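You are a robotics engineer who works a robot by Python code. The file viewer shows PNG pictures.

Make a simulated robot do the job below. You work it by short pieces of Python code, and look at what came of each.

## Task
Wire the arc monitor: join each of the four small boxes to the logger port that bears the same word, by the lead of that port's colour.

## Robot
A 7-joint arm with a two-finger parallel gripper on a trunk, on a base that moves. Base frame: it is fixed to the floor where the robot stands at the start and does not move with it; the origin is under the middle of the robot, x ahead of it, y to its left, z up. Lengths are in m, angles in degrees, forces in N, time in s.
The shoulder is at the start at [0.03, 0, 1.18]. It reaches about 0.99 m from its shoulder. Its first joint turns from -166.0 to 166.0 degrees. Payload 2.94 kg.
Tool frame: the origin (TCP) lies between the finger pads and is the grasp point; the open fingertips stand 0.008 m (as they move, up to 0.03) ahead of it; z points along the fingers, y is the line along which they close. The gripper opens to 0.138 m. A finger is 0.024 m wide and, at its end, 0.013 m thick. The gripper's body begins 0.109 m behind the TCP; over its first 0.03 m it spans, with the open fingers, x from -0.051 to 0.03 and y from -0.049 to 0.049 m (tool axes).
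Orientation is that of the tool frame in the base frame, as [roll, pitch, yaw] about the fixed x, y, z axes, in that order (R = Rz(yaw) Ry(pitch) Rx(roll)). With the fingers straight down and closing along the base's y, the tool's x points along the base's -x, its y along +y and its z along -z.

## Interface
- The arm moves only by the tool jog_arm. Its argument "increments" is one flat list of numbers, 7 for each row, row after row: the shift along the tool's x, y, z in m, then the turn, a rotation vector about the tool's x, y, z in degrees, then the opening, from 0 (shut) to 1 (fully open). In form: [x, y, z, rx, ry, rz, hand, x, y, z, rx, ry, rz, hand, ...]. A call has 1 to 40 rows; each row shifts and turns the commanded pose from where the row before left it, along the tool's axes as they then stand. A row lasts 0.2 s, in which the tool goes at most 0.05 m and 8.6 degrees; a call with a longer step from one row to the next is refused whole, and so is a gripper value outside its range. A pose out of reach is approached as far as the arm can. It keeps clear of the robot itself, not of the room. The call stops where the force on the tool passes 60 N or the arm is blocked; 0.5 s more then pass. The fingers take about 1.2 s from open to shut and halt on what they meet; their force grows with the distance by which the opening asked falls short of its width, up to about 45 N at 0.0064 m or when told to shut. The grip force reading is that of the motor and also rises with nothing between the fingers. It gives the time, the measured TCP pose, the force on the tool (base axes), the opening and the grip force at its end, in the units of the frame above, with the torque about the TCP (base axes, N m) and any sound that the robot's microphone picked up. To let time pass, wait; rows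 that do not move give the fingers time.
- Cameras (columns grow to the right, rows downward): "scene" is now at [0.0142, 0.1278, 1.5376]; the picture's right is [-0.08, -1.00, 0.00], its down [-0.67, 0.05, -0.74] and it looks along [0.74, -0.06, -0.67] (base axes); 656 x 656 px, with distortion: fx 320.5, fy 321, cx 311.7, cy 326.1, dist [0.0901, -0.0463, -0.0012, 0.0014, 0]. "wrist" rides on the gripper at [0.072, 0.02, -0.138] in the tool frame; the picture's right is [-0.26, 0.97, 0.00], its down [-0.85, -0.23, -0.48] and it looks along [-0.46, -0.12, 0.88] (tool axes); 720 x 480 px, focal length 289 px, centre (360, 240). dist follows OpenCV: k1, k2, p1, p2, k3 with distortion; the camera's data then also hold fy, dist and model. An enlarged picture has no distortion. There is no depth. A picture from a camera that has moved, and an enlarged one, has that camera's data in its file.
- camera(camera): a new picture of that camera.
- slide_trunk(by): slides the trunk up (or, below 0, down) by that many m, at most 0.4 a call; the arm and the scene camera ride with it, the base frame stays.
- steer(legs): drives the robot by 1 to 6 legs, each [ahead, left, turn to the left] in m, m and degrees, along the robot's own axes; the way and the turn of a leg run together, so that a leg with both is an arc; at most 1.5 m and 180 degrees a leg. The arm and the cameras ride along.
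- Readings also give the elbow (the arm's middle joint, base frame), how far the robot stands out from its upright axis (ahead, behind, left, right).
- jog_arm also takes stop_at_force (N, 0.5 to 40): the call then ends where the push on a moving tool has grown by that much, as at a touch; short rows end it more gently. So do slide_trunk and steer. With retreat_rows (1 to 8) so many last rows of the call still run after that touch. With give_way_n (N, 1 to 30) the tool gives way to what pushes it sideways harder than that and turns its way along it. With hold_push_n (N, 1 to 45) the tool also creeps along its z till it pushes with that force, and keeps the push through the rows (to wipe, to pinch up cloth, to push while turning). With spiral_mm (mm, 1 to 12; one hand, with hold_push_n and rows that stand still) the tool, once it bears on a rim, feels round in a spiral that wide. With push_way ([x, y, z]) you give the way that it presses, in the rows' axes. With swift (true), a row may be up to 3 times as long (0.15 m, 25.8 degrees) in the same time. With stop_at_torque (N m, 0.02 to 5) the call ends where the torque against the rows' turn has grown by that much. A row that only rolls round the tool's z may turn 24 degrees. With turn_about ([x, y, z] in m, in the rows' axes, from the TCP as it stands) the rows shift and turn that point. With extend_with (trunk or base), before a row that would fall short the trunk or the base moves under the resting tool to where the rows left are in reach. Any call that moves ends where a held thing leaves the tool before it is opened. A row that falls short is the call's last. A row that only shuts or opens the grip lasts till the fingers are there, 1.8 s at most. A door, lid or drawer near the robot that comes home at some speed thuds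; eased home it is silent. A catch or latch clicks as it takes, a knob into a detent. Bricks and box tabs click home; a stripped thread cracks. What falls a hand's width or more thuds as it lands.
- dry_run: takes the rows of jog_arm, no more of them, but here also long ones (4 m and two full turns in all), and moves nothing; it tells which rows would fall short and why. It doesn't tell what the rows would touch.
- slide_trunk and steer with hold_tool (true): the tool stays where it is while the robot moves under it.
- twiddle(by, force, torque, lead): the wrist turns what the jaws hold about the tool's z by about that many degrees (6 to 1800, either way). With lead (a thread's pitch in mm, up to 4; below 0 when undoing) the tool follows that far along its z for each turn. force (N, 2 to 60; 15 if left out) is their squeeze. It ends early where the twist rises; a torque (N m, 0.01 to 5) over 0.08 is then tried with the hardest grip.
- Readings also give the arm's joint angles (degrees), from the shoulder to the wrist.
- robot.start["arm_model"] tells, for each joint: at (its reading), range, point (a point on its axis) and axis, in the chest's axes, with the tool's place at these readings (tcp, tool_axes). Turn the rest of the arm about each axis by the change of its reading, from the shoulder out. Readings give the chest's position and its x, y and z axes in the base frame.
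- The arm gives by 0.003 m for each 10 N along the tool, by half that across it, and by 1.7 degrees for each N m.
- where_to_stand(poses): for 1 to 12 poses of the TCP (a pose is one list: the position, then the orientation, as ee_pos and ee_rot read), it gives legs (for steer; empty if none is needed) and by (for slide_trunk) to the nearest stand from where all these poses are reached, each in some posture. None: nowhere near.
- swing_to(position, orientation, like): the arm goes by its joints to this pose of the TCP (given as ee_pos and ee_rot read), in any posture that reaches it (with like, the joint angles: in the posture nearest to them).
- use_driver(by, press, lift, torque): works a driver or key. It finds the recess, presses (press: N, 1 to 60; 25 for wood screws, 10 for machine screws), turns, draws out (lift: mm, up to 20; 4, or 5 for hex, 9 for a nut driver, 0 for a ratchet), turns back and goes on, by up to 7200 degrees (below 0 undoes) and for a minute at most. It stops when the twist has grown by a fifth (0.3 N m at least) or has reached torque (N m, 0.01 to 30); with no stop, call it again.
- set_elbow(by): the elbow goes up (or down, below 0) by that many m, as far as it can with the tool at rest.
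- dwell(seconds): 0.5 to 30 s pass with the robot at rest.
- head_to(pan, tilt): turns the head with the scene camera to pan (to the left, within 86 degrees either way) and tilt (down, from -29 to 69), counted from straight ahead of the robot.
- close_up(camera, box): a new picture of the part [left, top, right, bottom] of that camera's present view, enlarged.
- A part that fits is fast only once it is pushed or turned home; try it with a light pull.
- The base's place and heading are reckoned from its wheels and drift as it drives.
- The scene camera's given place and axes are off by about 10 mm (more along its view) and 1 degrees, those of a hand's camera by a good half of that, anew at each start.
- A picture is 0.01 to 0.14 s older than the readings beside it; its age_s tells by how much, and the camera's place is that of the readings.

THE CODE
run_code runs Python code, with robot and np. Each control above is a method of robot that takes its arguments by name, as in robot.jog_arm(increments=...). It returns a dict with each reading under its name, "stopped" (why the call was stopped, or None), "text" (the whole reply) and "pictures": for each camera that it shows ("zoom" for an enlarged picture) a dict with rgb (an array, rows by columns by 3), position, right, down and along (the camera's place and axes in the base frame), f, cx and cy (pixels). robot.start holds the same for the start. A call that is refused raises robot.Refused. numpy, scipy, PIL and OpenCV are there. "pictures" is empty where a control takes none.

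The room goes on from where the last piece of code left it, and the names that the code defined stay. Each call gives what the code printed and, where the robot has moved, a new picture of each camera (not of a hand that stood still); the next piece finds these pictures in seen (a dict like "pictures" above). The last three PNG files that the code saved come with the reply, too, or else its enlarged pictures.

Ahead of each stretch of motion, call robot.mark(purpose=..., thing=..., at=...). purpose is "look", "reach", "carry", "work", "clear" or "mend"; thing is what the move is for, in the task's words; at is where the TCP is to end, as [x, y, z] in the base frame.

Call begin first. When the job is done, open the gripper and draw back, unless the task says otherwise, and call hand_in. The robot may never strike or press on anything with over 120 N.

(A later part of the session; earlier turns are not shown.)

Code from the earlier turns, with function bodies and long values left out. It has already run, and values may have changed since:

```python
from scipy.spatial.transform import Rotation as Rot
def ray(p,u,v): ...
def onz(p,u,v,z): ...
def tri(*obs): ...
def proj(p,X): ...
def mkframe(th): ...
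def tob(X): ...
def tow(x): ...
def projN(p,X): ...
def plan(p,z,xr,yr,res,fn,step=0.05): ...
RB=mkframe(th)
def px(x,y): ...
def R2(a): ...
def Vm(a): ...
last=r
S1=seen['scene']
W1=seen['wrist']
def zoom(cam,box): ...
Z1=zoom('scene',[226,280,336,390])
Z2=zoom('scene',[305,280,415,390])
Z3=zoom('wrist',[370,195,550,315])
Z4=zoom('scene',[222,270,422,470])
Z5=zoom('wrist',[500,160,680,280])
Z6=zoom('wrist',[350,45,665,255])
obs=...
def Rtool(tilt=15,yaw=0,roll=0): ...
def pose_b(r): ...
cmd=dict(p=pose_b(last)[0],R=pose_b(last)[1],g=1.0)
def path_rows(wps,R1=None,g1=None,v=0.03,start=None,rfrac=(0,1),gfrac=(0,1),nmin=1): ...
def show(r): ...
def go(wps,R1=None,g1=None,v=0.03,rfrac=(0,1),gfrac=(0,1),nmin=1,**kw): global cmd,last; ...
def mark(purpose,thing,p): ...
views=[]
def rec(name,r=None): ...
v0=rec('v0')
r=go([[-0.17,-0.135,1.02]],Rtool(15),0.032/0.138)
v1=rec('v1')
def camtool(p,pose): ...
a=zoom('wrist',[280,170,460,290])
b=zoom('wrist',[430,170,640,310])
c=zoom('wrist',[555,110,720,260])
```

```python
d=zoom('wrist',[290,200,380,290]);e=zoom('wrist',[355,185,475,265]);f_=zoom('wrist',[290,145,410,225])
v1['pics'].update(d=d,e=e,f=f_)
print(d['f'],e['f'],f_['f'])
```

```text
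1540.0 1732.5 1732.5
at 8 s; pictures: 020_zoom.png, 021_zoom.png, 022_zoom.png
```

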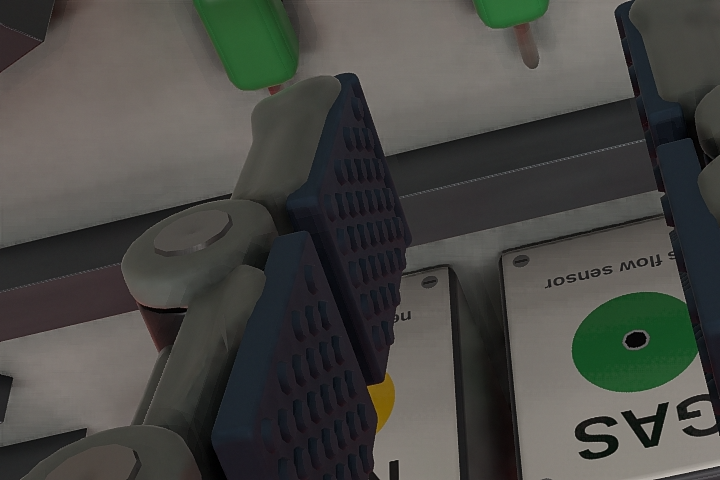

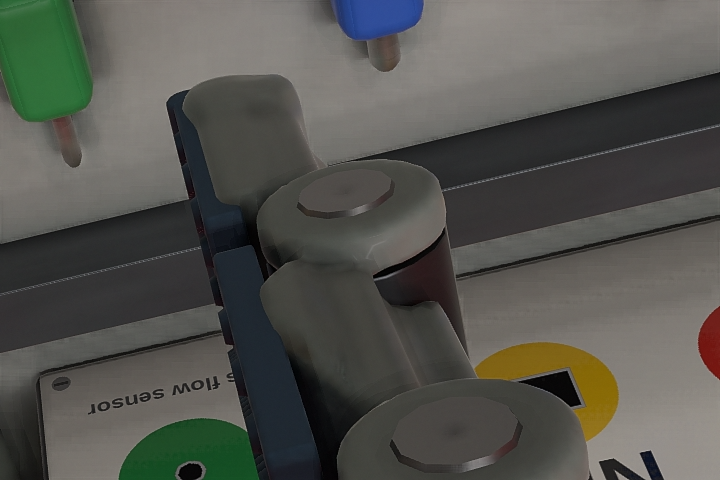

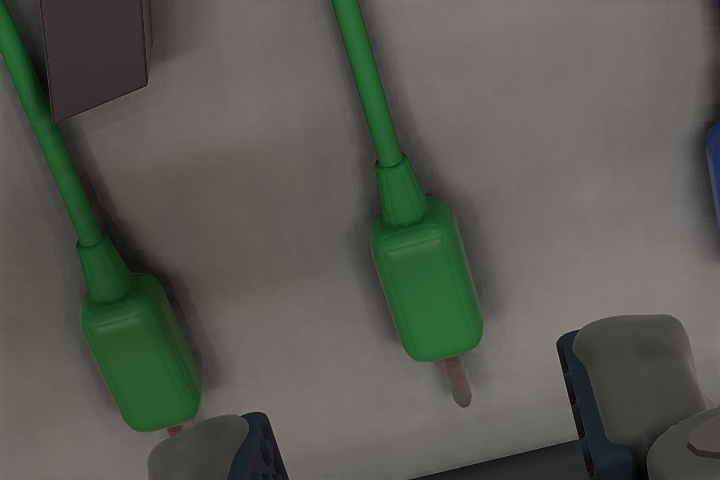

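```python
from scipy.optimize import least_squares
OB=[] # (view index, cam, pic, name,u,v)
def add(vi,cam,pic,d):
    for k,(u,v) in d.items(): OB.append((vi,cam,pic,k,u,v))
add(0,'s',Z1,dict(bA=(110,316),bV=(255.5,309.5),lA=(395.5,303.5),lG=(487.5,300),lV=(579.5,296),bA_tl=(51,266),bA_tr=(152,262),bA_bl=(71,365.5),bA_br=(168,361.5),bV_tl=(200,260),bV_tr=(301,255.5),bV_bl=(212,359),bV_br=(309,355),l_tl=(346.5,207.5),l_bl=(356,353)))
for k,v in obs.items():
    if k[0] in 'bl' and k[1] not in '12':
        for p,u,vv in v:
            if p is Z2: OB.append((0,'s',p,k,u,vv))
            if p is Z3 or p is Z5: OB.append((0,'w',p,k,u,vv))
add(1,'w',a,dict(bG=(427,374.5),bG_br=(341,316),bN_bl=(271,331)))
add(1,'w',b,dict(lV=(189,246.5),lG=(332.5,214.5),lA=(481,182),l_bl=(486,107),l_tl=(704,312),bV_br=(561,90),bV_bl=(714,54)))
add(1,'w',c,dict(lG=(103,392),lA=(241,361.5),l_bl=(246,292),bV_br=(316,276),bV_bl=(458,242),bV=(458.5,313.5),bV_tl=(632,362),bV_tr=(460,398),bA_br=(529,227),bA_bl=(681,191),bA=(695,261),bA_tr=(712,343)))
boxes=['bA','bV','l','bG','bN']
par0=dict(wt=np.zeros(3),wr=np.zeros(3),st=np.zeros(3),sr=np.zeros(3),
  bA=np.array([-0.007,0.214,0]),bV=np.array([-0.007,0.145,0]),l=np.array([-0.006,0.009,0]),bG=np.array([-0.005,-0.128,0]),bN=np.array([-0.004,-0.199,0]),
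  geo=np.array([0.894,0.024,-0.034,0.034,0.045,0.089,0.062,0.0]))
def feat(P,k):
    zs,a_,zb,zt,pit,aL,ztL,dzl=P['geo']
    if k in P: 
        if k not in boxes: return P[k]
    bx='l' if k[0]=='l' else k[:2]
    x,y,ps=P[bx];t=np.array([-np.sin(ps),np.cos(ps),0]);c0=np.array([x,y,zs])
    if '_' in k:
        s=k.split('_')[1];aa=aL if bx=='l' else a_
        return c0+t*aa*(1 if s[1]=='l' else -1)+np.array([0,0,zb if s[0]=='b' else (ztL if bx=='l' else zt)])
    if bx=='l': return c0+t*pit*dict(A=1.5,G=0.5,V=-0.5,N=-1.5)[k[1]]+np.array([0,0,dzl])
    return c0
def rawcam(pic):
    Rc=RB.T@np.array([pic['right'],pic['down'],pic['along']]).T
    U,_,Vt=np.linalg.svd(Rc);return tob(pic['position']),U@Vt
def campose(P,cam,pic,vi=None):
    o,Rc=rawcam(pic)
    o=o+Rc@P[cam+'t'];Rc=Rc@Rot.from_rotvec(P[cam+'r']).as_matrix()
    key='n%s%d'%(cam,vi) if vi is not None else None
    if key in P: o=o+P[key][:3];Rc=Rot.from_rotvec(P[key][3:]).as_matrix()@Rc
    return o,Rc
def prj(P,cam,pic,X,vi=None):
    o,Rc=campose(P,cam,pic,vi);d=(np.array(X)-o)@Rc
    return np.stack([pic['cx']+pic['f']*d[...,0]/d[...,2],pic['cy']+pic['f']*d[...,1]/d[...,2]],-1)
def rayb(pic,u,v,cam='w',vi=None):
    o,Rc=campose(P,cam,pic,vi);d=Rc@np.array([(u-pic['cx'])/pic['f'],(v-pic['cy'])/pic['f'],1]);return o,d/np.linalg.norm(d)
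def hit(pic,u,v,ax,val,cam='w',vi=None):
    o,d=rayb(pic,u,v,cam,vi);return o+d*(val-o[ax])/d[ax]
extra=[]
def solve(P0,verbose=True):
    P0=dict(P0)
    for vi,cam,*_ in OB:
        if cam=='w': P0.setdefault('nw%d'%vi,np.zeros(6))
    keys=list(P0);sz=np.cumsum([0]+[len(P0[k]) for k in keys])
    def un(x): return {k:x[sz[i]:sz[i+1]] for i,k in enumerate(keys)}
    def res(x):
        Q=un(x);out=[];cache={}
        for vi,cam,pic,k,u,v in OB:
            if id(pic) not in cache: cache[id(pic)]=campose(Q,cam,pic,vi)
            o,Rc=cache[id(pic)];d=(feat(Q,k)-o)@Rc
            out+=[(pic['cx']+pic['f']*d[0]/d[2]-u)/1.0,(pic['cy']+pic['f']*d[1]/d[2]-v)/1.0]
        out+=list(Q['wt']/0.004)+list(Q['wr']/np.radians(0.5))+list(Q['st']/0.008)+list(Q['sr']/np.radians(1))+[Q['geo'][7]/0.001]
        for k in keys:
            if k.startswith('nw'): out+=list(Q[k][:3]/0.0004)+list(Q[k][3:]/np.radians(0.08))
        for fn in extra: out+=list(fn(Q))
        return np.array(out)
    s=least_squares(res,np.concatenate([P0[k] for k in keys]),x_scale=0.001,loss='soft_l1',f_scale=2)
    Q=un(s.x);cov=np.linalg.inv(s.jac.T@s.jac);sd=un(np.sqrt(np.diag(cov)))
    rr=res(s.x)[:2*len(OB)].reshape(-1,2)
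    if verbose:
        print('rms',np.sqrt((rr**2).mean()),[(OB[i][0],OB[i][3],rr[i].round(1)) for i in np.where(np.abs(rr).max(1)>2)[0]])
        for k in keys:
            if not k.startswith('nw'): print(k,Q[k],'+-',sd[k])
    return Q
P=solve(par0)
```

```text
rms 0.6102410893741512 [(0, 'bG_br', array([ 1.4, -2.2])), (1, 'bA_tr', array([3.1, 0.8]))]
wt [ 0.0004  0.0004 -0.0024] +- [0.0037 0.0035 0.0032]
wr [ 0.0067 -0.0052 -0.0014] +- [0.0026 0.003  0.0038]
st [ 0.0029 -0.0012 -0.0054] +- [0.0046 0.0047 0.0041]
sr [-0.0013  0.01   -0.0027] +- [0.0045 0.0045 0.0033]
bA [-0.0246  0.2    -0.0031] +- [0.0034 0.0041 0.0084]
bV [-0.0251  0.1318 -0.0065] +- [0.0033 0.004  0.0078]
l [-0.0264 -0.0005 -0.0105] +- [0.0031 0.004  0.0052]
bG [-0.0277 -0.1329  0.0031] +- [0.003  0.004  0.0108]
bN [-0.0285 -0.2011 -0.0165] +- [0.0031 0.004  0.0107]
geo [ 0.9147  0.0231 -0.032   0.033   0.0442  0.0863  0.0612 -0.0001] +- [0.0039 0.0001 0.0002 0.0003 0.0002 0.0004 0.0004 0.0003]
at 8 s; pictures: none, as the robot has not moved
```

```python
def trib(*ob):
    A_=np.zeros((3,3));b_=np.zeros(3);rs=[]
    for pic,u,v,cam,vi in ob:
        o,d_=rayb(pic,u,v,cam,vi);w=1/ (0.9/pic['f'] if cam=='s' else 0.3/pic['f'])**2
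        M=np.eye(3)-np.outer(d_,d_);A_+=M*w;b_+=M@o*w;rs.append((o,M))
    X=np.linalg.solve(A_,b_)
    return X,[round(float(np.linalg.norm(M@(X-o)))*1000,1) for o,M in rs]
print('g1tip',trib((Z2,367,411,'s',0),(Z3,220,192,'w',0),(f_,465,405,'w',1)))
print('g1rel',trib((Z2,388,494,'s',0),(Z3,204,97,'w',0),(f_,391,162,'w',1)))
print('g2rel',trib((Z2,502,492,'s',0),(Z3,93,124,'w',0),(f_,91,241,'w',1)))
print('b2tip',trib((Z2,246.5,424,'s',0),(Z3,340,156,'w',0),(e,386,68,'w',1)))
print('r1tip',trib((Z1,142.5,419,'s',0),(Z5,417,202,'w',0),(c,621,115,'w',1)))
print('r2tip',trib((Z1,252.5,424,'s',0),(Z5,299,216,'w',0),(c,447,141,'w',1)))
def raytool(pic,u,v,vi,pose):
    o,d_=rayb(pic,u,v,'w',None);return pose[1].T@(o-pose[0]),pose[1].T@d_
def hit_t(pic,u,v,ax,val,pose):
    o,d_=raytool(pic,u,v,None,pose);return o+d_*(val-o[ax])/d_[ax]
for n,(pic,u,v) in dict(near_tip=(d,357,74),far_tip=(d,411,243),near_base=(d,305,215),far_base=(d,385,383),mid_near=(d,307,232),mid_near2=(d,250,440)).items():
    print(n,hit_t(pic,u,v,1,-0.01585,v1['pose']),hit_t(pic,u,v,0,0.012 if 'near' in n else -0.012,v1['pose']))
for n,(pic,u,v) in dict(near_tip=(e,167,99),near_base=(e,203,228),mid=(e,214,254)).items():
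    print(n,hit_t(pic,u,v,0,0.012,v1['pose']))
```

```text
g1tip (array([-0.0825, -0.1394,  0.8845]), [0.2, 0.2, 0.1])
g1rel (array([-0.1342, -0.1387,  0.8846]), [0.7, 0.3, 0.2])
g2rel (array([-0.1333, -0.1914,  0.8818]), [1.3, 0.4, 0.2])
b2tip (array([-0.0872, -0.0815,  0.8853]), [0.6, 0.5, 0.3])
r1tip (array([-0.0643,  0.1861,  0.8844]), [0.4, 0.2, 0.2])
r2tip (array([-0.0706,  0.1351,  0.8838]), [0.3, 0.2, 0.3])
near_tip [ 0.0079 -0.0158  0.0302] [ 0.012  -0.0136  0.0195]
far_tip [-0.0149 -0.0158  0.0281] [-0.012  -0.0147  0.0227]
near_base [ 0.0121 -0.0158 -0.013 ] [ 0.012  -0.0159 -0.0127]
far_base [-0.0118 -0.0158 -0.0069] [-0.012  -0.0159 -0.0066]
mid_near [ 0.011  -0.0158 -0.0144] [ 0.012  -0.0153 -0.0163]
mid_near2 [ 0.0123 -0.0158 -0.0482] [ 0.012  -0.016  -0.0477]
near_tip [0.012  0.016  0.0197]
near_base [ 0.012   0.017  -0.0108]
mid [ 0.012   0.0175 -0.0159]
at 8 s; pictures: none, as the robot has not moved
```

```python
off=pose_b(last)[0]-cmd['p']
r=go([np.array([-0.122,-0.139,0.938])-off],Rtool(15),v=0.025)
v2=rec('v2')
```

```text
t 9.1 pos [-0.1237 -0.1403  0.9382] dcmd [1.2287 0.6754 1.4   ] drot [-0.  -0.1 -0.1] F [ 0.5 -0.2 -0.3] T [ 0.03 -0.03  0.01] w 0.0317 ff 0.1 stop None
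at 9 s; pictures: scene, wrist
```

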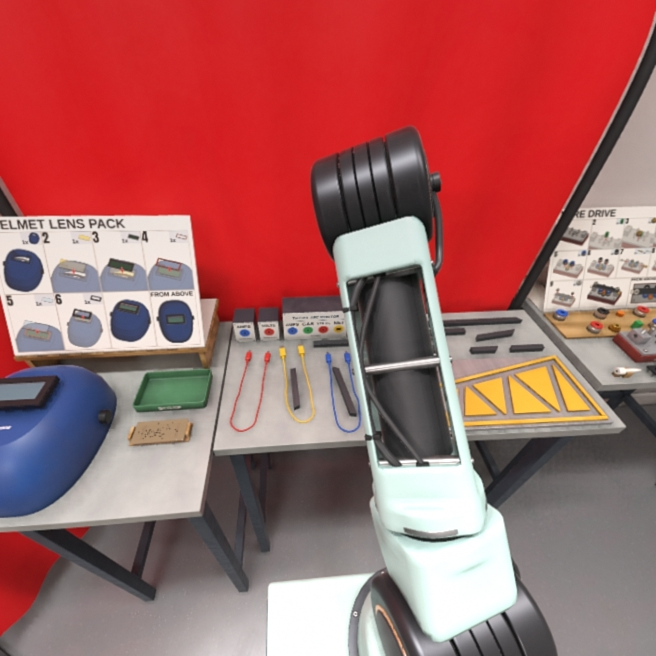

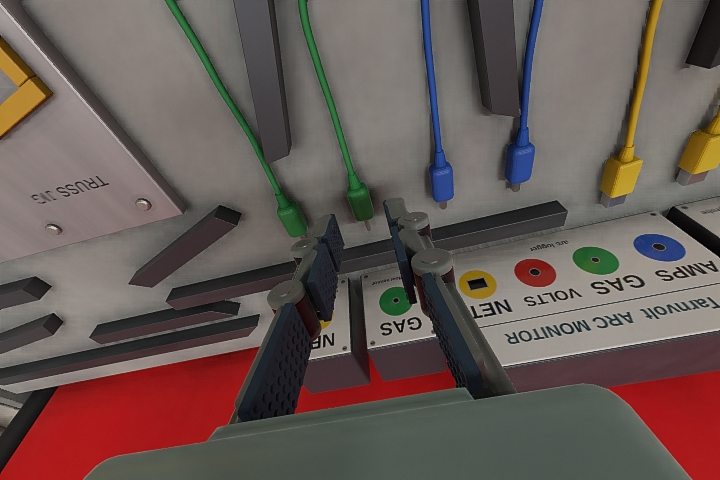

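```python
a2=zoom('wrist',[280,160,430,260]);b2=zoom('wrist',[300,250,510,390]);c2=zoom('wrist',[495,190,720,340])
v2['pics'].update(a=a2,b=b2,c=c2,W=seen['wrist'])
print(camtool(a2,v2['pose'])[0])
for k in ['bG','bG_br','bG_tr','bN_bl','bN_tl','lN']: print(k,prj(P,'w',b2,feat(P,k)))
for k in ['lV','lG','lA','l_bl']: print(k,prj(P,'w',c2,feat(P,k)))
print(prj(P,'w',a2,[-0.0825,-0.1394,0.8845]),prj(P,'w',a2,[-0.1342,-0.1387,0.8846]))
```

```text
[ 0.0727  0.0199 -0.1382]
bG [331.0909 173.4665]
bG_br [228.3004  92.7451]
bG_tr [252.3848 319.0189]
bN_bl [149.818 108.921]
bN_tl [156.7607 336.1662]
lN [608.1439 116.2978]
lV [126.4906 263.3095]
lG [318.2746 224.2467]
lA [519.6332 183.2337]
l_bl [503.0567  79.5365]
[433.3149 342.1588] [350.7792  73.196 ]
at 9 s; pictures: 025_zoom.png, 026_zoom.png, 027_zoom.png
```

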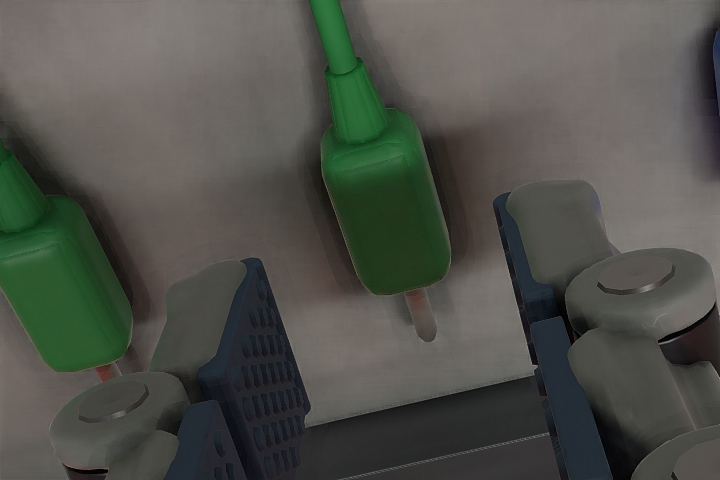

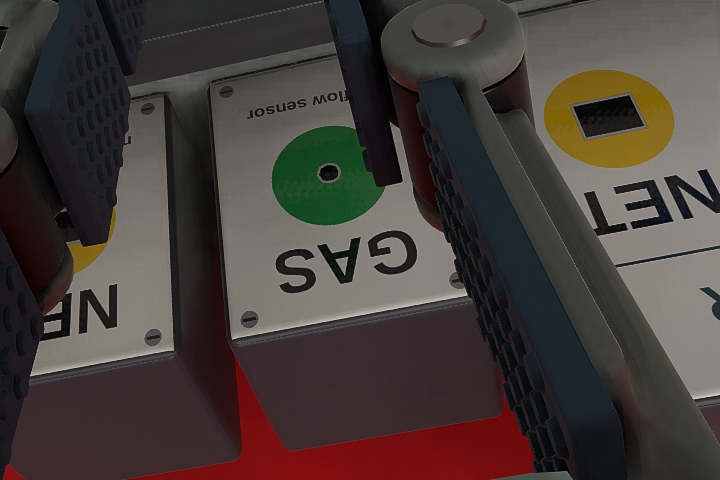

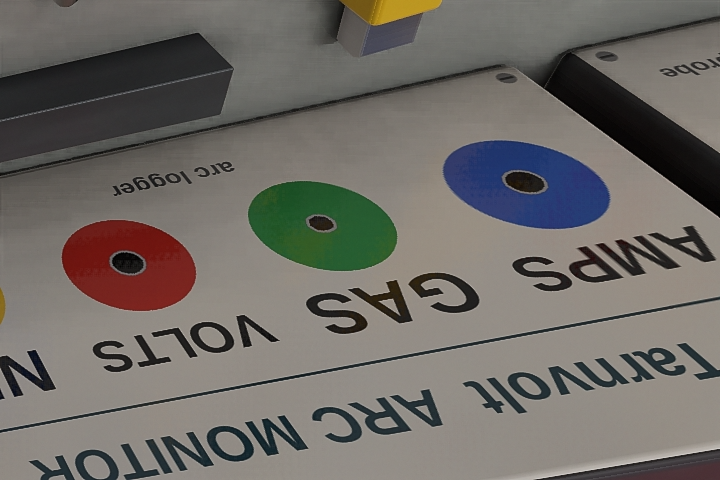

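```python
add(2,'w',b2,dict(bG=(329,173),bG_br=(226,92),bG_tr=(249.5,319),bN_bl=(147.5,108.5),bN_tl=(153,337),lN=(608.5,117)))
add(2,'w',c2,dict(lV=(127.5,263),lG=(321,223.5),lA=(524.5,182.5),l_bl=(506.5,78),bV_br=(607,56.5)))
P['g1tip']=np.array([-0.0825,-0.1394,0.8845]);P['g1rel']=np.array([-0.1342,-0.1387,0.8846])
add(0,'s',Z2,dict(g1tip=(367,413),g1rel=(388,494)));add(0,'w',Z3,dict(g1tip=(219.5,189),g1rel=(204,97)))
add(1,'w',f_,dict(g1tip=(463,399),g1rel=(391,162)));add(2,'w',a2,dict(g1tip=(427,332),g1rel=(344,69)))
P=solve(P)
for n,(u,v) in dict(near_tip=(260,259),far_tip=(311,412)).items(): 
    for z in [0.02,0.028]: print(n,hit_t(a2,u,v,2,z,v2['pose']))
for z in [0.02,0.028]: print('R',hit_t(a2,493,203,2,z,v2['pose']))
```

```text
rms 0.5771684819870475 [(0, 'bG_br', array([ 1.5, -2.4])), (1, 'bA_tr', array([3.4, 0.7]))]
wt [ 0.0012  0.0019 -0.0024] +- [0.0037 0.0035 0.0031]
wr [ 0.0078 -0.0069 -0.0018] +- [0.0023 0.0025 0.0032]
st [ 0.0048 -0.0035 -0.0028] +- [0.0046 0.0046 0.0038]
sr [-0.0028  0.0091 -0.0031] +- [0.0042 0.0041 0.0028]
bA [-0.0253  0.1982 -0.0029] +- [0.0033 0.004  0.0079]
bV [-0.0259  0.1304 -0.0069] +- [0.0032 0.0039 0.007 ]
l [-0.0272 -0.0013 -0.0096] +- [0.003  0.0039 0.0044]
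bG [-0.0283 -0.1331  0.0003] +- [0.003  0.0039 0.0096]
bN [-0.0291 -0.201  -0.0148] +- [0.003  0.0039 0.0097]
geo [ 0.9165  0.023  -0.0318  0.0329  0.0439  0.0858  0.0611  0.0001] +- [0.0035 0.0001 0.0002 0.0002 0.0002 0.0003 0.0004 0.0002]
g1tip [-0.084  -0.1396  0.8858] +- [0.0033 0.0039 0.0038]
g1rel [-0.1342 -0.139   0.8862] +- [0.0033 0.0038 0.0039]
near_tip [ 0.0106 -0.0129  0.02  ]
near_tip [ 0.0075 -0.0146  0.028 ]
far_tip [-0.0122 -0.0131  0.02  ]
far_tip [-0.0164 -0.0148  0.028 ]
R [0.0101 0.017  0.02  ]
R [0.0071 0.0168 0.028 ]
at 9 s; pictures: none, as the robot has not moved
```

```python
def lin_rows(pts,R=None,g=None):
    R=cmd['R'] if R is None else R;g=cmd['g'] if g is None else g
    p=cmd['p'];rows=[]
    for q in pts:
        rows+=list(R.T@(np.array(q)-p))+[0,0,0,g];p=np.array(q)
    return [float(x) for x in rows],p
def run(rows,pend,g=None,**kw):
    global cmd,last
    r=robot.jog_arm(increments=rows,**kw);last=r
    cmd=dict(p=np.array(pend),R=cmd['R'],g=rows[-1]);show(r)
    return r
off=pose_b(last)[0]-cmd['p']
p0=cmd['p'].copy();p1=np.array([-0.122,-0.1407,0.912])-off
pts=[p0+(p1-p0)*s for s in np.linspace(0,1,7)[1:]]+[p1-[0,0,0.001*i] for i in range(1,14)]
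rows,pe=lin_rows(pts)
r=run(rows,pe,stop_at_force=2.5)
print(r['text'])
```

```text
t 11.4 pos [-0.1222 -0.142   0.912 ] dcmd [ 1.0345 -0.6224 14.4   ] drot [-0.  -0.1 -0.1] F [0.  0.4 0.4] T [ 0.03 -0.03 -0.03] w 0.0317 ff 0.0 stop stopped in row 9: the force on the tool changed by as much as was asked; the commanded pose now lies on the row's line, as far along as the tool got
t: 11.4
ee_pos: [0.8494, -0.0062, 0.912]
ee_rot: [180.0, 15.1, -145.7]
contact_force: [-0.2, 0.3, 0.4]
torque: [0.04, -0.01, -0.03]
gripper_width: 0.0317
finger_force: 0.0
joint angles: [-11.8, 43.1, -28.8, 104.3, 48.2, 28.9, -48.8]
elbow: [0.5396, -0.0642, 1.4221]
joints allow a turn about the tool's z of: [230.0, -210.0]
trunk travel left (down, up): [-0.4, 0.054]
robot x, y, heading: [0.3197, -0.2633, 34.3]
stands out: [0.602, 0.283, 0.283, 0.283]
chest position: [0.3187, -0.2635, 1.1791]
chest axes: [[0.8251, 0.565, 0.0001], [-0.565, 0.8251, 0.0], [-0.0001, 0.0, 1.0]]
head pan, tilt: [-4.4, 42.3]
stopped in row 9: the force on the tool changed by as much as was asked; the commanded pose now lies on the row's line, as far along as the tool got
at 11 s; pictures: scene, wrist
```

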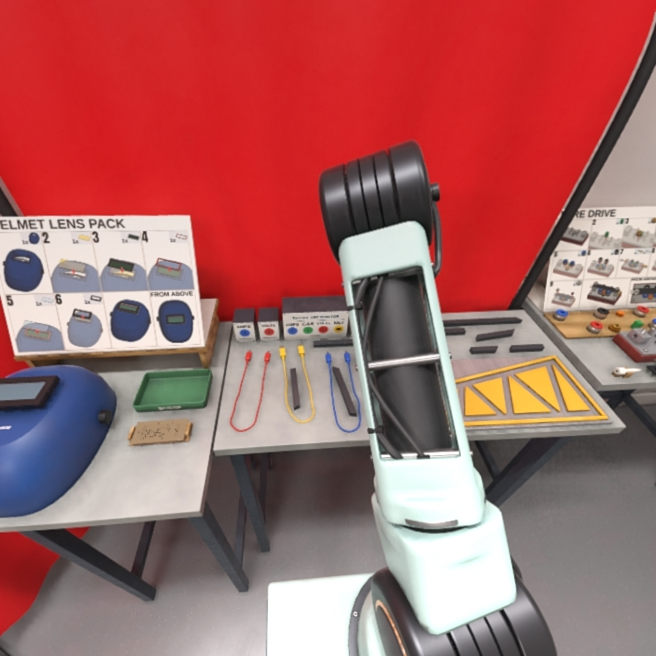

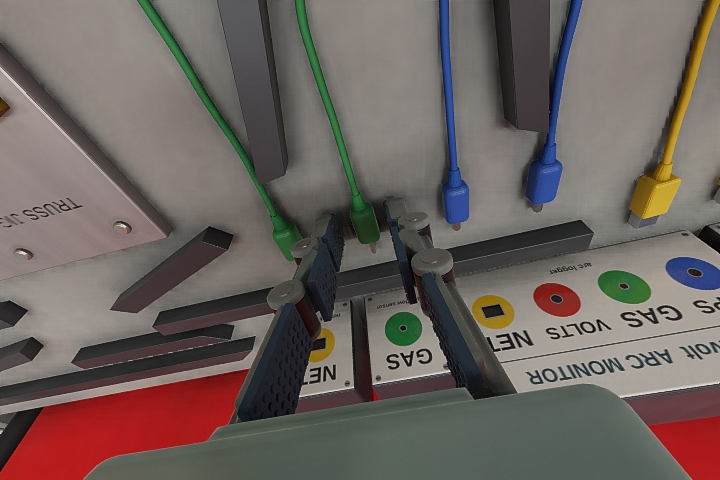

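```python
v3=rec('v3')
a3=zoom('wrist',[300,180,420,260]);b3=zoom('wrist',[300,280,510,420]);c3=zoom('wrist',[495,200,720,350])
for n,(u,v) in dict(near_tip=(260,259),far_tip=(311,412),R=(493,203)).items(): 
    for z in [0.03]:
        q=hit_t(a2,u,v,2,z,v2['pose']);print(n,q,v3['pose'][0]+v3['pose'][1]@q)
for k in ['bG','bG_br','bG_tr','bN_bl','bN_tl','lN']: print(k,prj(P,'w',b3,feat(P,k)))
for k in ['lV','lG','lA','l_bl']: print(k,prj(P,'w',c3,feat(P,k)))
print(prj(P,'w',a3,P['g1tip']),prj(P,'w',a3,P['g1rel']))
```

```text
near_tip [ 0.0068 -0.0151  0.03  ] [-0.1209 -0.1571  0.8813]
far_tip [-0.0174 -0.0152  0.03  ] [-0.0976 -0.1573  0.8876]
R [0.0063 0.0168 0.03  ] [-0.1204 -0.1252  0.8814]
bG [354.6749 165.1277]
bG_br [240.2723  66.7379]
bG_tr [269.4314 337.0171]
bN_bl [154.5144  83.8082]
bN_tl [162.7796 354.6998]
lN [662.3828 106.539 ]
lV [198.4219 316.5574]
lG [413.791  275.5909]
lA [641.2895 232.3173]
l_bl [610.5859 109.5705]
[446.4377 428.5088] [337.2585  84.9517]
at 11 s; pictures: 030_zoom.png, 031_zoom.png, 032_zoom.png
```

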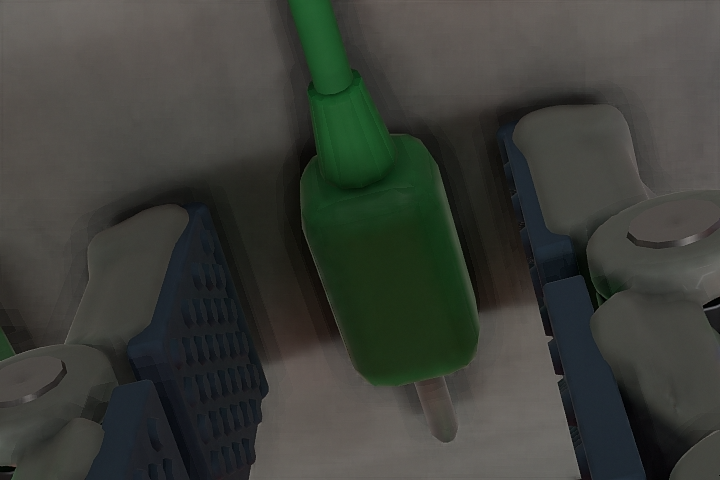

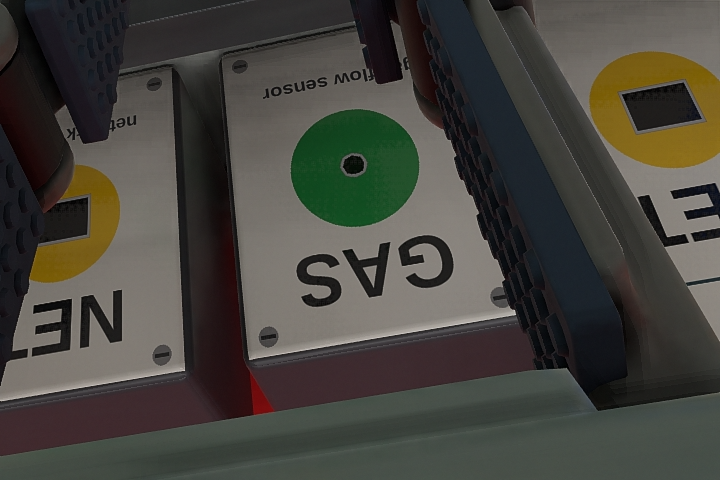

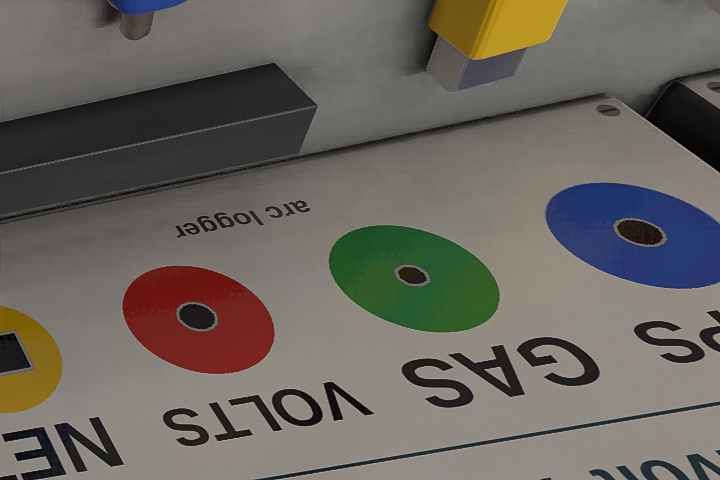

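```python
add(3,'w',b3,dict(bG=(353.5,165),bG_br=(239.5,66.5),bG_tr=(268,337),bN_bl=(153.5,84),bN_tl=(161.5,355),lN=(662,106.5)))
add(3,'w',c3,dict(lV=(197,316.5),lG=(412.5,275.5),lA=(640,232),l_bl=(609,110)))
add(3,'w',a3,dict(g1tip=(444,430),g1rel=(334,88)))
P=solve(P)
def sync(): cmd['p']=pose_b(last)[0]
sync()
q=cmd['p']+[-0.003,0.0016,0.0006]
rows,pe=lin_rows([q],g=0.03/0.138)
rows+=[0,0,0,0,0,0,0.0]
r=run(rows,pe)
```

```text
rms 0.5539898116458303 [(0, 'bG_br', array([ 1.5, -2.5])), (1, 'bA_tr', array([3.4, 0.8]))]
wt [ 0.0012  0.0017 -0.0025] +- [0.0037 0.0034 0.0031]
wr [ 0.0078 -0.0073 -0.0016] +- [0.0021 0.0023 0.0029]
st [ 0.0049 -0.0044 -0.0028] +- [0.0046 0.0045 0.0037]
sr [-0.0039  0.0091 -0.0032] +- [0.0041 0.0039 0.0026]
bA [-0.0255  0.198  -0.0031] +- [0.0032 0.0039 0.0078]
bV [-0.026   0.1302 -0.007 ] +- [0.0031 0.0039 0.0068]
l [-0.0273 -0.0014 -0.0098] +- [0.003  0.0039 0.0041]
bG [-0.0285 -0.1333 -0.0005] +- [0.003  0.0039 0.0091]
bN [-0.0292 -0.2012 -0.0149] +- [0.003  0.0039 0.0094]
geo [ 0.9164  0.023  -0.0318  0.0329  0.0439  0.0858  0.0611  0.0001] +- [0.0034 0.0001 0.0002 0.0002 0.0001 0.0003 0.0003 0.0002]
g1tip [-0.0844 -0.1397  0.886 ] +- [0.0032 0.0038 0.0036]
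g1rel [-0.1348 -0.1391  0.8869] +- [0.0033 0.0038 0.0037]
t 12.3 pos [-0.1246 -0.1395  0.912 ] dcmd [ 0.5901  0.8985 -0.6   ] drot [-0.  -0.1 -0.1] F [-0.2 -0.2  0.2] T [ 0.02 -0.01  0.01] w 0.015 ff 44.6 stop None
at 12 s; pictures: scene, wrist
```

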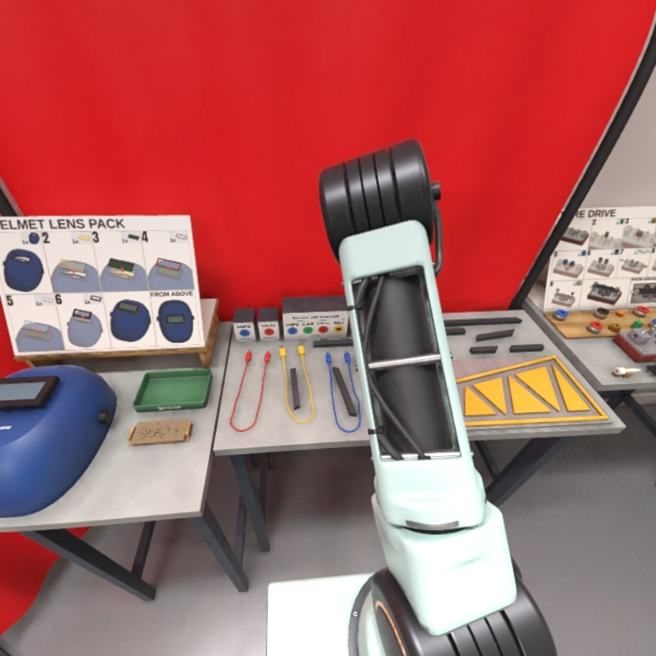

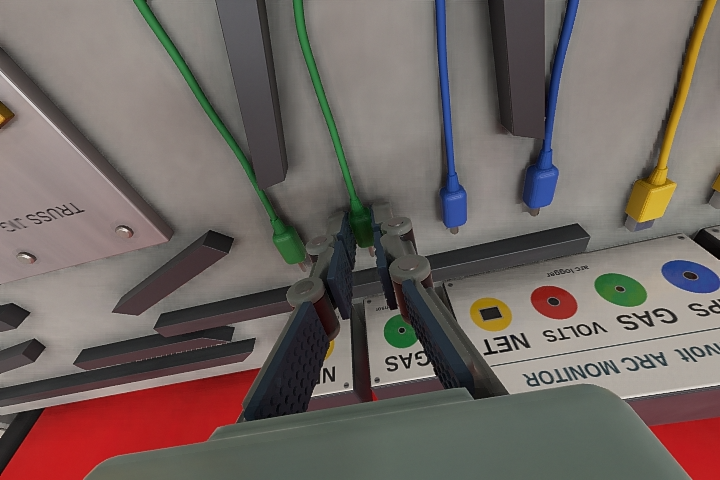

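```python
v4=rec('v4')
a4=zoom('wrist',[305,190,425,270])
print(prj(P,'w',a4,P['g1tip']),prj(P,'w',a4,P['g1rel']))
```

```text
[405.1429 392.185 ] [295.0322  59.6472]
at 12 s; pictures: 035_zoom.png
```

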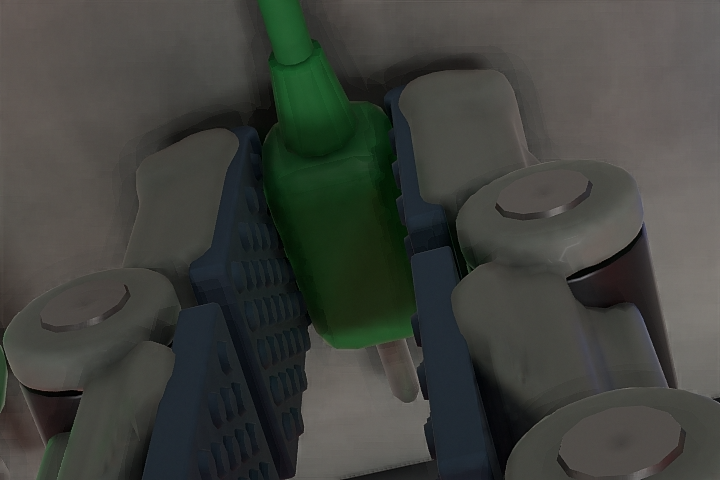

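```python
tip_t=v4['pose'][1].T@(P['g1tip']-v4['pose'][0]);print(tip_t)
Rn=Rtool(15);tip_c=Rn.T@(P['g1tip']-v4['pose'][0]);print(tip_c)
S=feat(P,'bG')
tgt=S+[-0.007,0,0]-Rn@tip_c
mark('carry','green lead, plug to the GAS box',tgt+[0.017,0,0])
sync();p0=cmd['p']
r=go([p0+[0.004,0.001,0.019],tgt+[-0.018,0,0],tgt],v=0.012)
v5=rec('v5')
a5=zoom('wrist',[315,200,435,280])
print('tip',v5['pose'][0]+v5['pose'][1]@tip_t-S, prj(P,'w',a5,S),prj(P,'w',a5,v5['pose'][0]+v5['pose'][1]@tip_t))
```

```text
[-0.032  -0.0001  0.0356]
[-0.0321 -0.0002  0.0355]
t 14.2 pos [-0.0749 -0.1326  0.9432] dcmd [0.8068 0.5059 0.769 ] drot [ 0.  -0.  -0.1] F [-0.1 -0.5  0.4] T [ 0.01 -0.01  0.  ] w 0.015 ff 45.0 stop None
tip [-0.0062  0.0005  0.0007] [358.0283 373.4579] [350.9029 342.8668]
at 14 s; pictures: scene, wrist, 037_zoom.png
```

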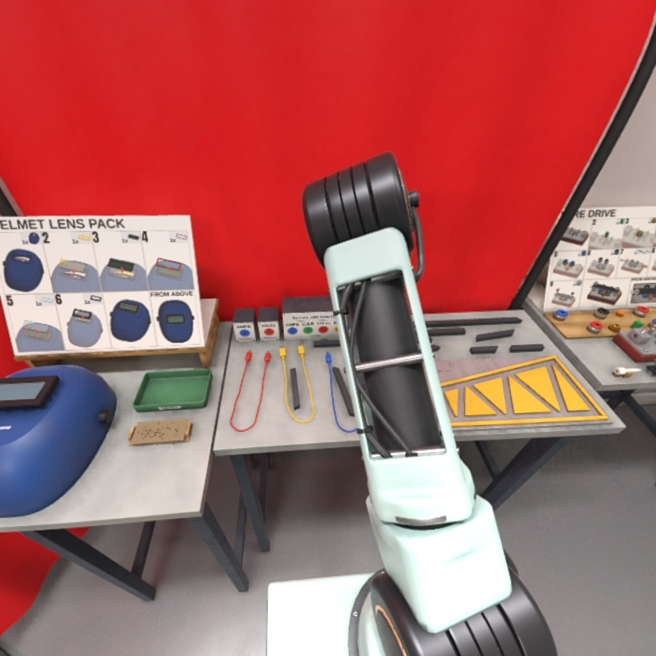

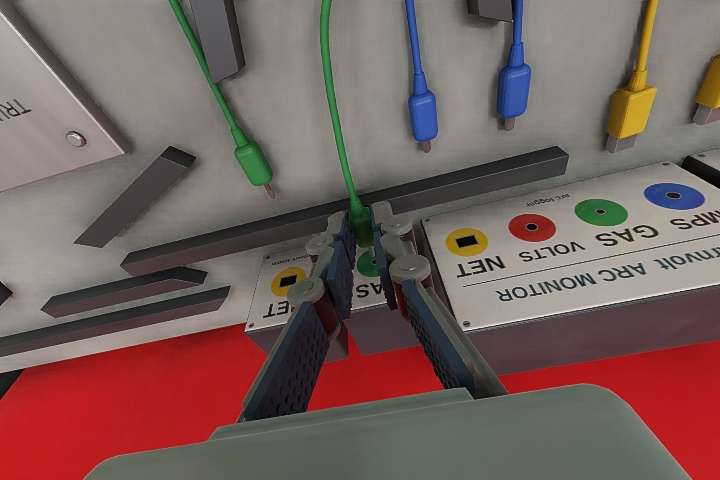

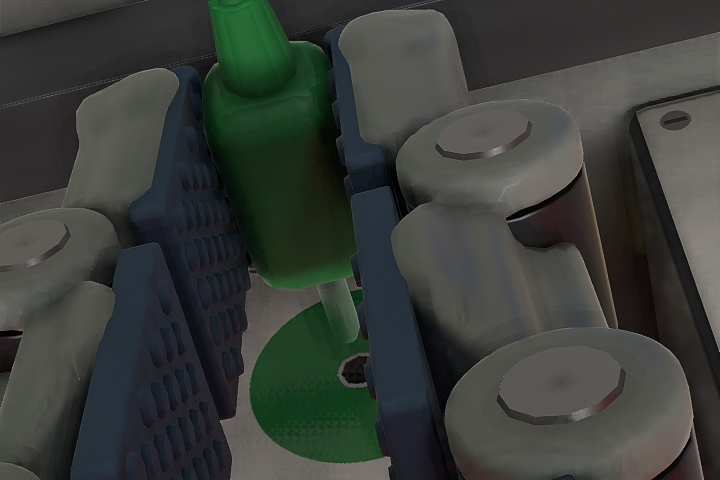

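```python
def cam_pt(pic,u,v,depth): return np.array([(u-pic['cx'])/pic['f'],(v-pic['cy'])/pic['f'],1])*depth
o,Rc=campose(P,'w',a4);tipdepth=((P['g1tip']-o)@Rc)[2];print(tipdepth)
def rel(pic,tipuv,tipdepth,sockuv,S):
    o,Rc=campose(P,'w',pic)
    ds=((S-o)@Rc)[2]
    T=Rc@cam_pt(pic,*tipuv,tipdepth);Sx=Rc@cam_pt(pic,*sockuv,ds)
    print('socket seen - model',(o+Sx-S)*1000)
    return T-Sx
print(rel(a5,(345.5,331),tipdepth,(357,370.5),S)*1000)
print(camtool(a5,v5['pose'])[0],camtool(a4,v4['pose'])[0])
```

```text
0.20596688180278636
socket seen - model [-0.2845 -0.0371 -0.2514]
[-7.3431  0.2844  0.1827]
[ 0.0751  0.0193 -0.1375] [ 0.0733  0.0193 -0.1381]
at 14 s; pictures: none, as the robot has not moved
```

```python
ax=np.array([np.cos(-0.0095),np.sin(-0.0095),0])
mark('work','green lead, push the plug into the GAS box',cmd['p']+ax*0.018)
p0=cmd['p'].copy();cor=np.array([0,-0.0003,-0.0002])
pts=[p0+cor+ax*0.0015*i for i in range(1,15)]
rows,pe=lin_rows(pts)
r=run(rows,pe,stop_at_force=12)
a6=zoom('wrist',[315,200,435,280])
def tipnow(pic,tipuv,depth):
    o,Rc=campose(P,'w',pic);return o+Rc@cam_pt(pic,*tipuv,depth)
print((tipnow(a6,(345.5,331),tipdepth)-S)*1000)
```

```text
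t 17.2 pos [-0.0618 -0.1332  0.9411] dcmd [-7.0527  0.371  -1.131 ] drot [0.1  0.3  0.03] F [-10.3   1.    3.9] T [ 0.02  0.14 -0.02] w 0.015 ff 44.7 stop None
[ 7.111   1.4239 -0.6909]
at 17 s; pictures: scene, wrist, 040_zoom.png
```

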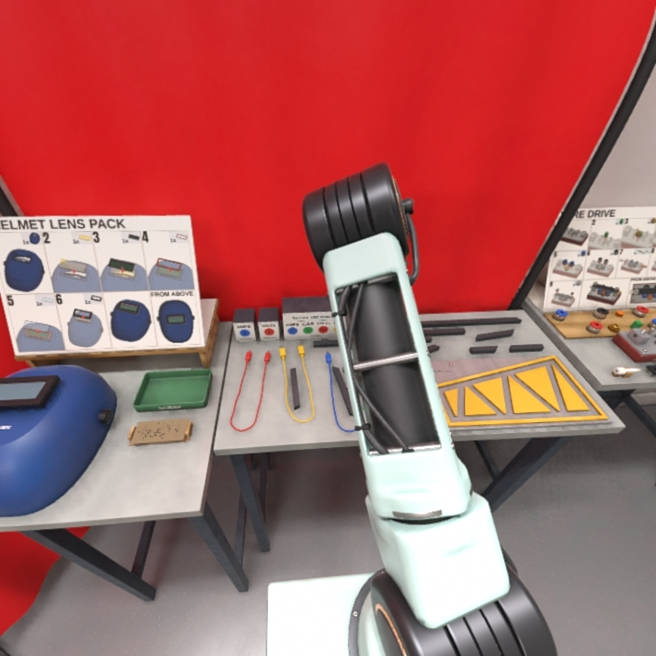

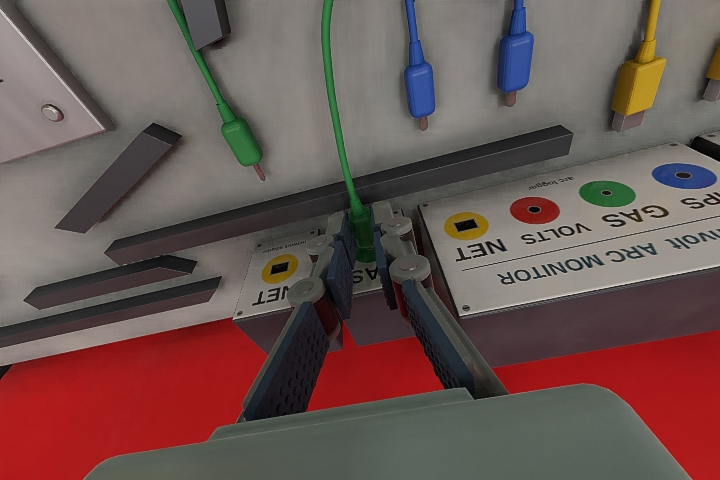

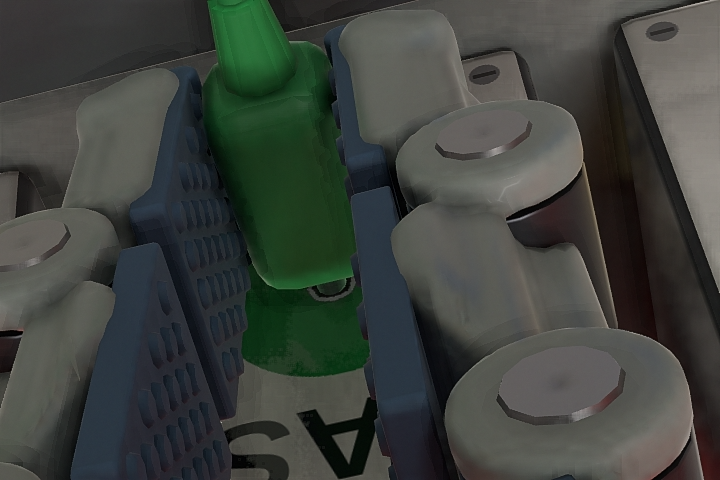

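```python
print(last['text'])
print(prj(P,'w',a6,S),prj(P,'w',a6,feat(P,'bG_bl')),prj(P,'w',a6,feat(P,'l_br')), prj(P,'w',a5,feat(P,'l_br')))
print(hit(a6,331,286,2,S[2])-S, hit(a6,484,74,2,feat(P,'bG_bl')[2])-feat(P,'bG_bl'), hit(a6,662,31,2,feat(P,'l_br')[2])-feat(P,'l_br'))
print(camtool(a6,pose_b(last))[0])
# plug shape from side-ish picture of the start and from above
for n,uv in dict(tipend=(447,442),fronttop=(420,380),relbase=(358,165)).items():
    print(n,[hit(a3,*uv,2,z,'w',3).round(4) for z in (0.886,0.890,0.893)])
print([hit(Z2,u,v,2,z,'s').round(4) for u,v,z in [(367,410,0.886),(374,426,0.892),(384,484,0.88)]])
print([hit(Z3,u,v,2,z,'w',0).round(4) for u,v,z in [(220,193,0.886),(215,172,0.890),(208,113,0.885)]])
```

```text
t: 17.2
ee_pos: [0.8943, 0.0352, 0.9411]
ee_rot: [179.9, 14.7, -145.6]
contact_force: [-9.0, -5.0, 3.9]
torque: [-0.06, 0.13, -0.02]
gripper_width: 0.015
finger_force: 44.7
joint angles: [-13.8, 47.9, -32.8, 89.6, 42.3, 39.5, -37.8]
elbow: [0.5495, -0.0462, 1.3981]
joints allow a turn about the tool's z of: [220.0, -200.0]
trunk travel left (down, up): [-0.4, 0.054]
robot x, y, heading: [0.3196, -0.2634, 34.3]
stands out: [0.662, 0.283, 0.283, 0.283]
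chest position: [0.3182, -0.2638, 1.1784]
chest axes: [[0.8251, 0.565, 0.0014], [-0.565, 0.8251, -0.0001], [-0.0012, -0.0007, 1.0]]
head pan, tilt: [-4.4, 42.3]
[320.115  296.8505] [473.6668  83.4526] [653.3977  40.9677] [673.6691 120.868 ]
[-0.0013  0.0016  0.    ] [-0.0011  0.0015  0.    ] [-0.0012  0.0012  0.    ]
[ 0.0725  0.021  -0.139 ]
tipend [array([-0.0823, -0.1398,  0.886 ]), array([-0.0864, -0.1393,  0.89  ]), array([-0.0895, -0.1389,  0.893 ])]
fronttop [array([-0.0931, -0.1405,  0.886 ]), array([-0.0969, -0.14  ,  0.89  ]), array([-0.0998, -0.1395,  0.893 ])]
relbase [array([-0.1244, -0.1394,  0.886 ]), array([-0.1273, -0.1389,  0.89  ]), array([-0.1295, -0.1385,  0.893 ])]
[array([-0.0823, -0.14  ,  0.886 ]), array([-0.0981, -0.1392,  0.892 ]), array([-0.1232, -0.1401,  0.88  ])]
[array([-0.0826, -0.1399,  0.886 ]), array([-0.0968, -0.1407,  0.89  ]), array([-0.1256, -0.1383,  0.885 ])]
at 17 s; pictures: none, as the robot has not moved
```

```python
p0=cmd['p'].copy()
pts=[p0+ax*0.0015*i+np.array([0,0,0.00025*i]) for i in range(1,8)]
rows,pe=lin_rows(pts)
r=run(rows,pe,stop_at_force=14)
a7=zoom('wrist',[315,200,435,280])
print((tipnow(a7,(345.5,331),tipdepth)-S)*1000)
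print(r['text'])
```

```text
t 18.8 pos [-0.0567 -0.1338  0.9437] dcmd [-12.4833  -0.0913  -0.281 ] drot [ 0.19  1.1  -0.05] F [-22.1   2.1   1.7] T [ 0.03  0.32 -0.02] w 0.0148 ff 45.1 stop None
   > heard: snap
[11.3623  0.4193 -0.6982]
t: 18.8
ee_pos: [0.8988, 0.0376, 0.9437]
ee_rot: [179.8, 13.9, -145.7]
contact_force: [-19.4, -10.7, 1.7]
torque: [-0.16, 0.28, -0.02]
gripper_width: 0.0148
finger_force: 45.1
joint angles: [-13.7, 49.2, -33.1, 87.1, 41.5, 41.6, -36.3]
elbow: [0.5505, -0.043, 1.394]
joints allow a turn about the tool's z of: [220.0, -200.0]
trunk travel left (down, up): [-0.4, 0.054]
robot x, y, heading: [0.3196, -0.2634, 34.3]
stands out: [0.669, 0.283, 0.283, 0.283]
chest position: [0.317, -0.2636, 1.1784]
chest axes: [[0.8251, 0.5649, 0.0024], [-0.5649, 0.8251, -0.0001], [-0.0021, -0.0012, 1.0]]
head pan, tilt: [-4.4, 42.3]
heard: snap
at 19 s; pictures: scene, wrist, 043_zoom.png
```

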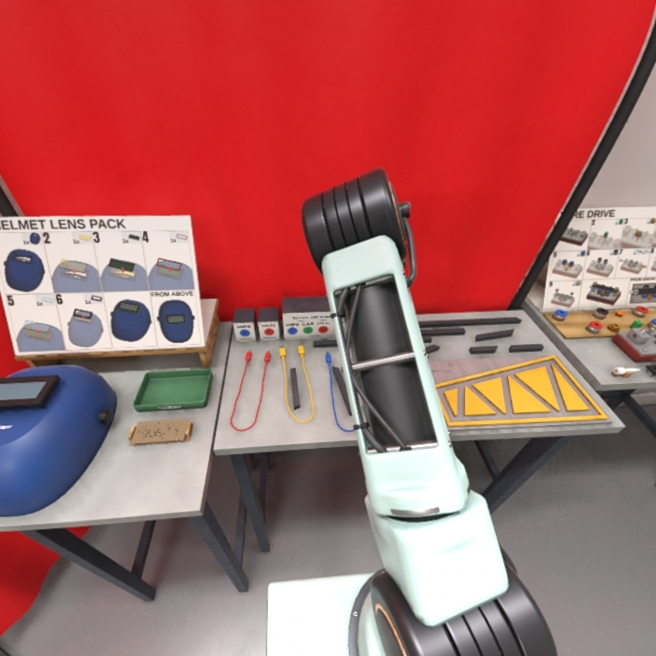

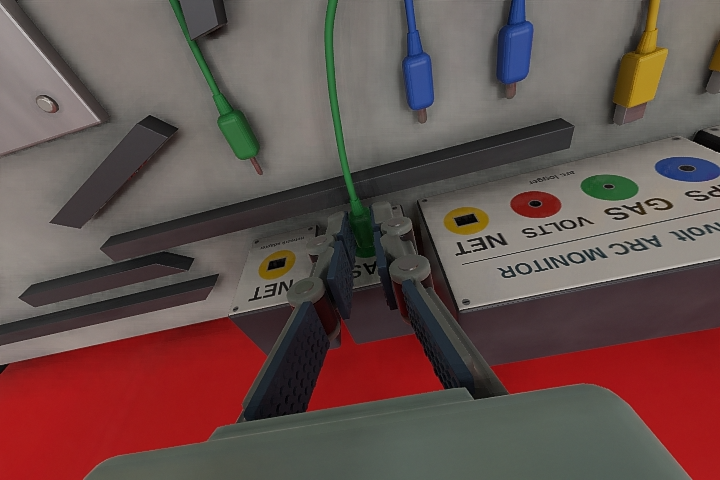

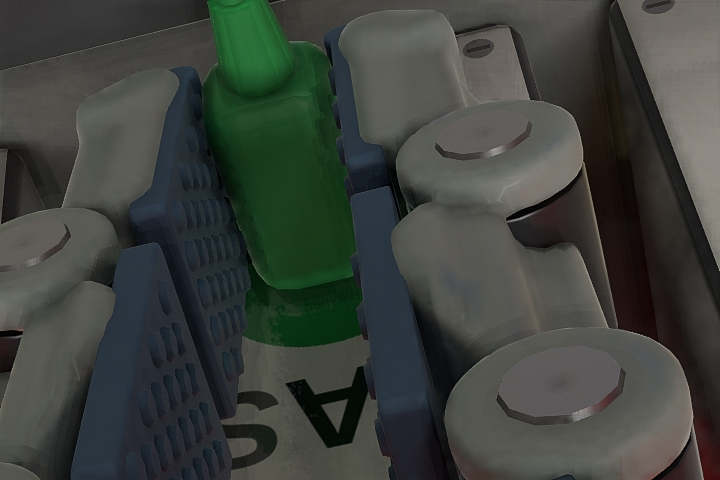

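```python
p0=cmd['p'].copy()
pts=[p0-ax*s+np.array([0,0,-0.001*s/0.0135]) for s in (0.004,0.008,0.011,0.0135)]
rows,pe=lin_rows(pts)
r=run(rows,pe)
a8=zoom('wrist',[315,200,435,280])
print((tipnow(a8,(345.5,331),tipdepth)-S)*1000)
```

```text
t 19.8 pos [-0.0572 -0.1332  0.9431] dcmd [0.469  0.3974 0.119 ] drot [-0.  -0.2 -0.1] F [ 1.3 -0.4 -1.7] T [-0.02 -0.05 -0.03] w 0.0148 ff 44.6 stop None
[11.8065 -0.0458 -0.3328]
at 20 s; pictures: scene, wrist, 046_zoom.png
```

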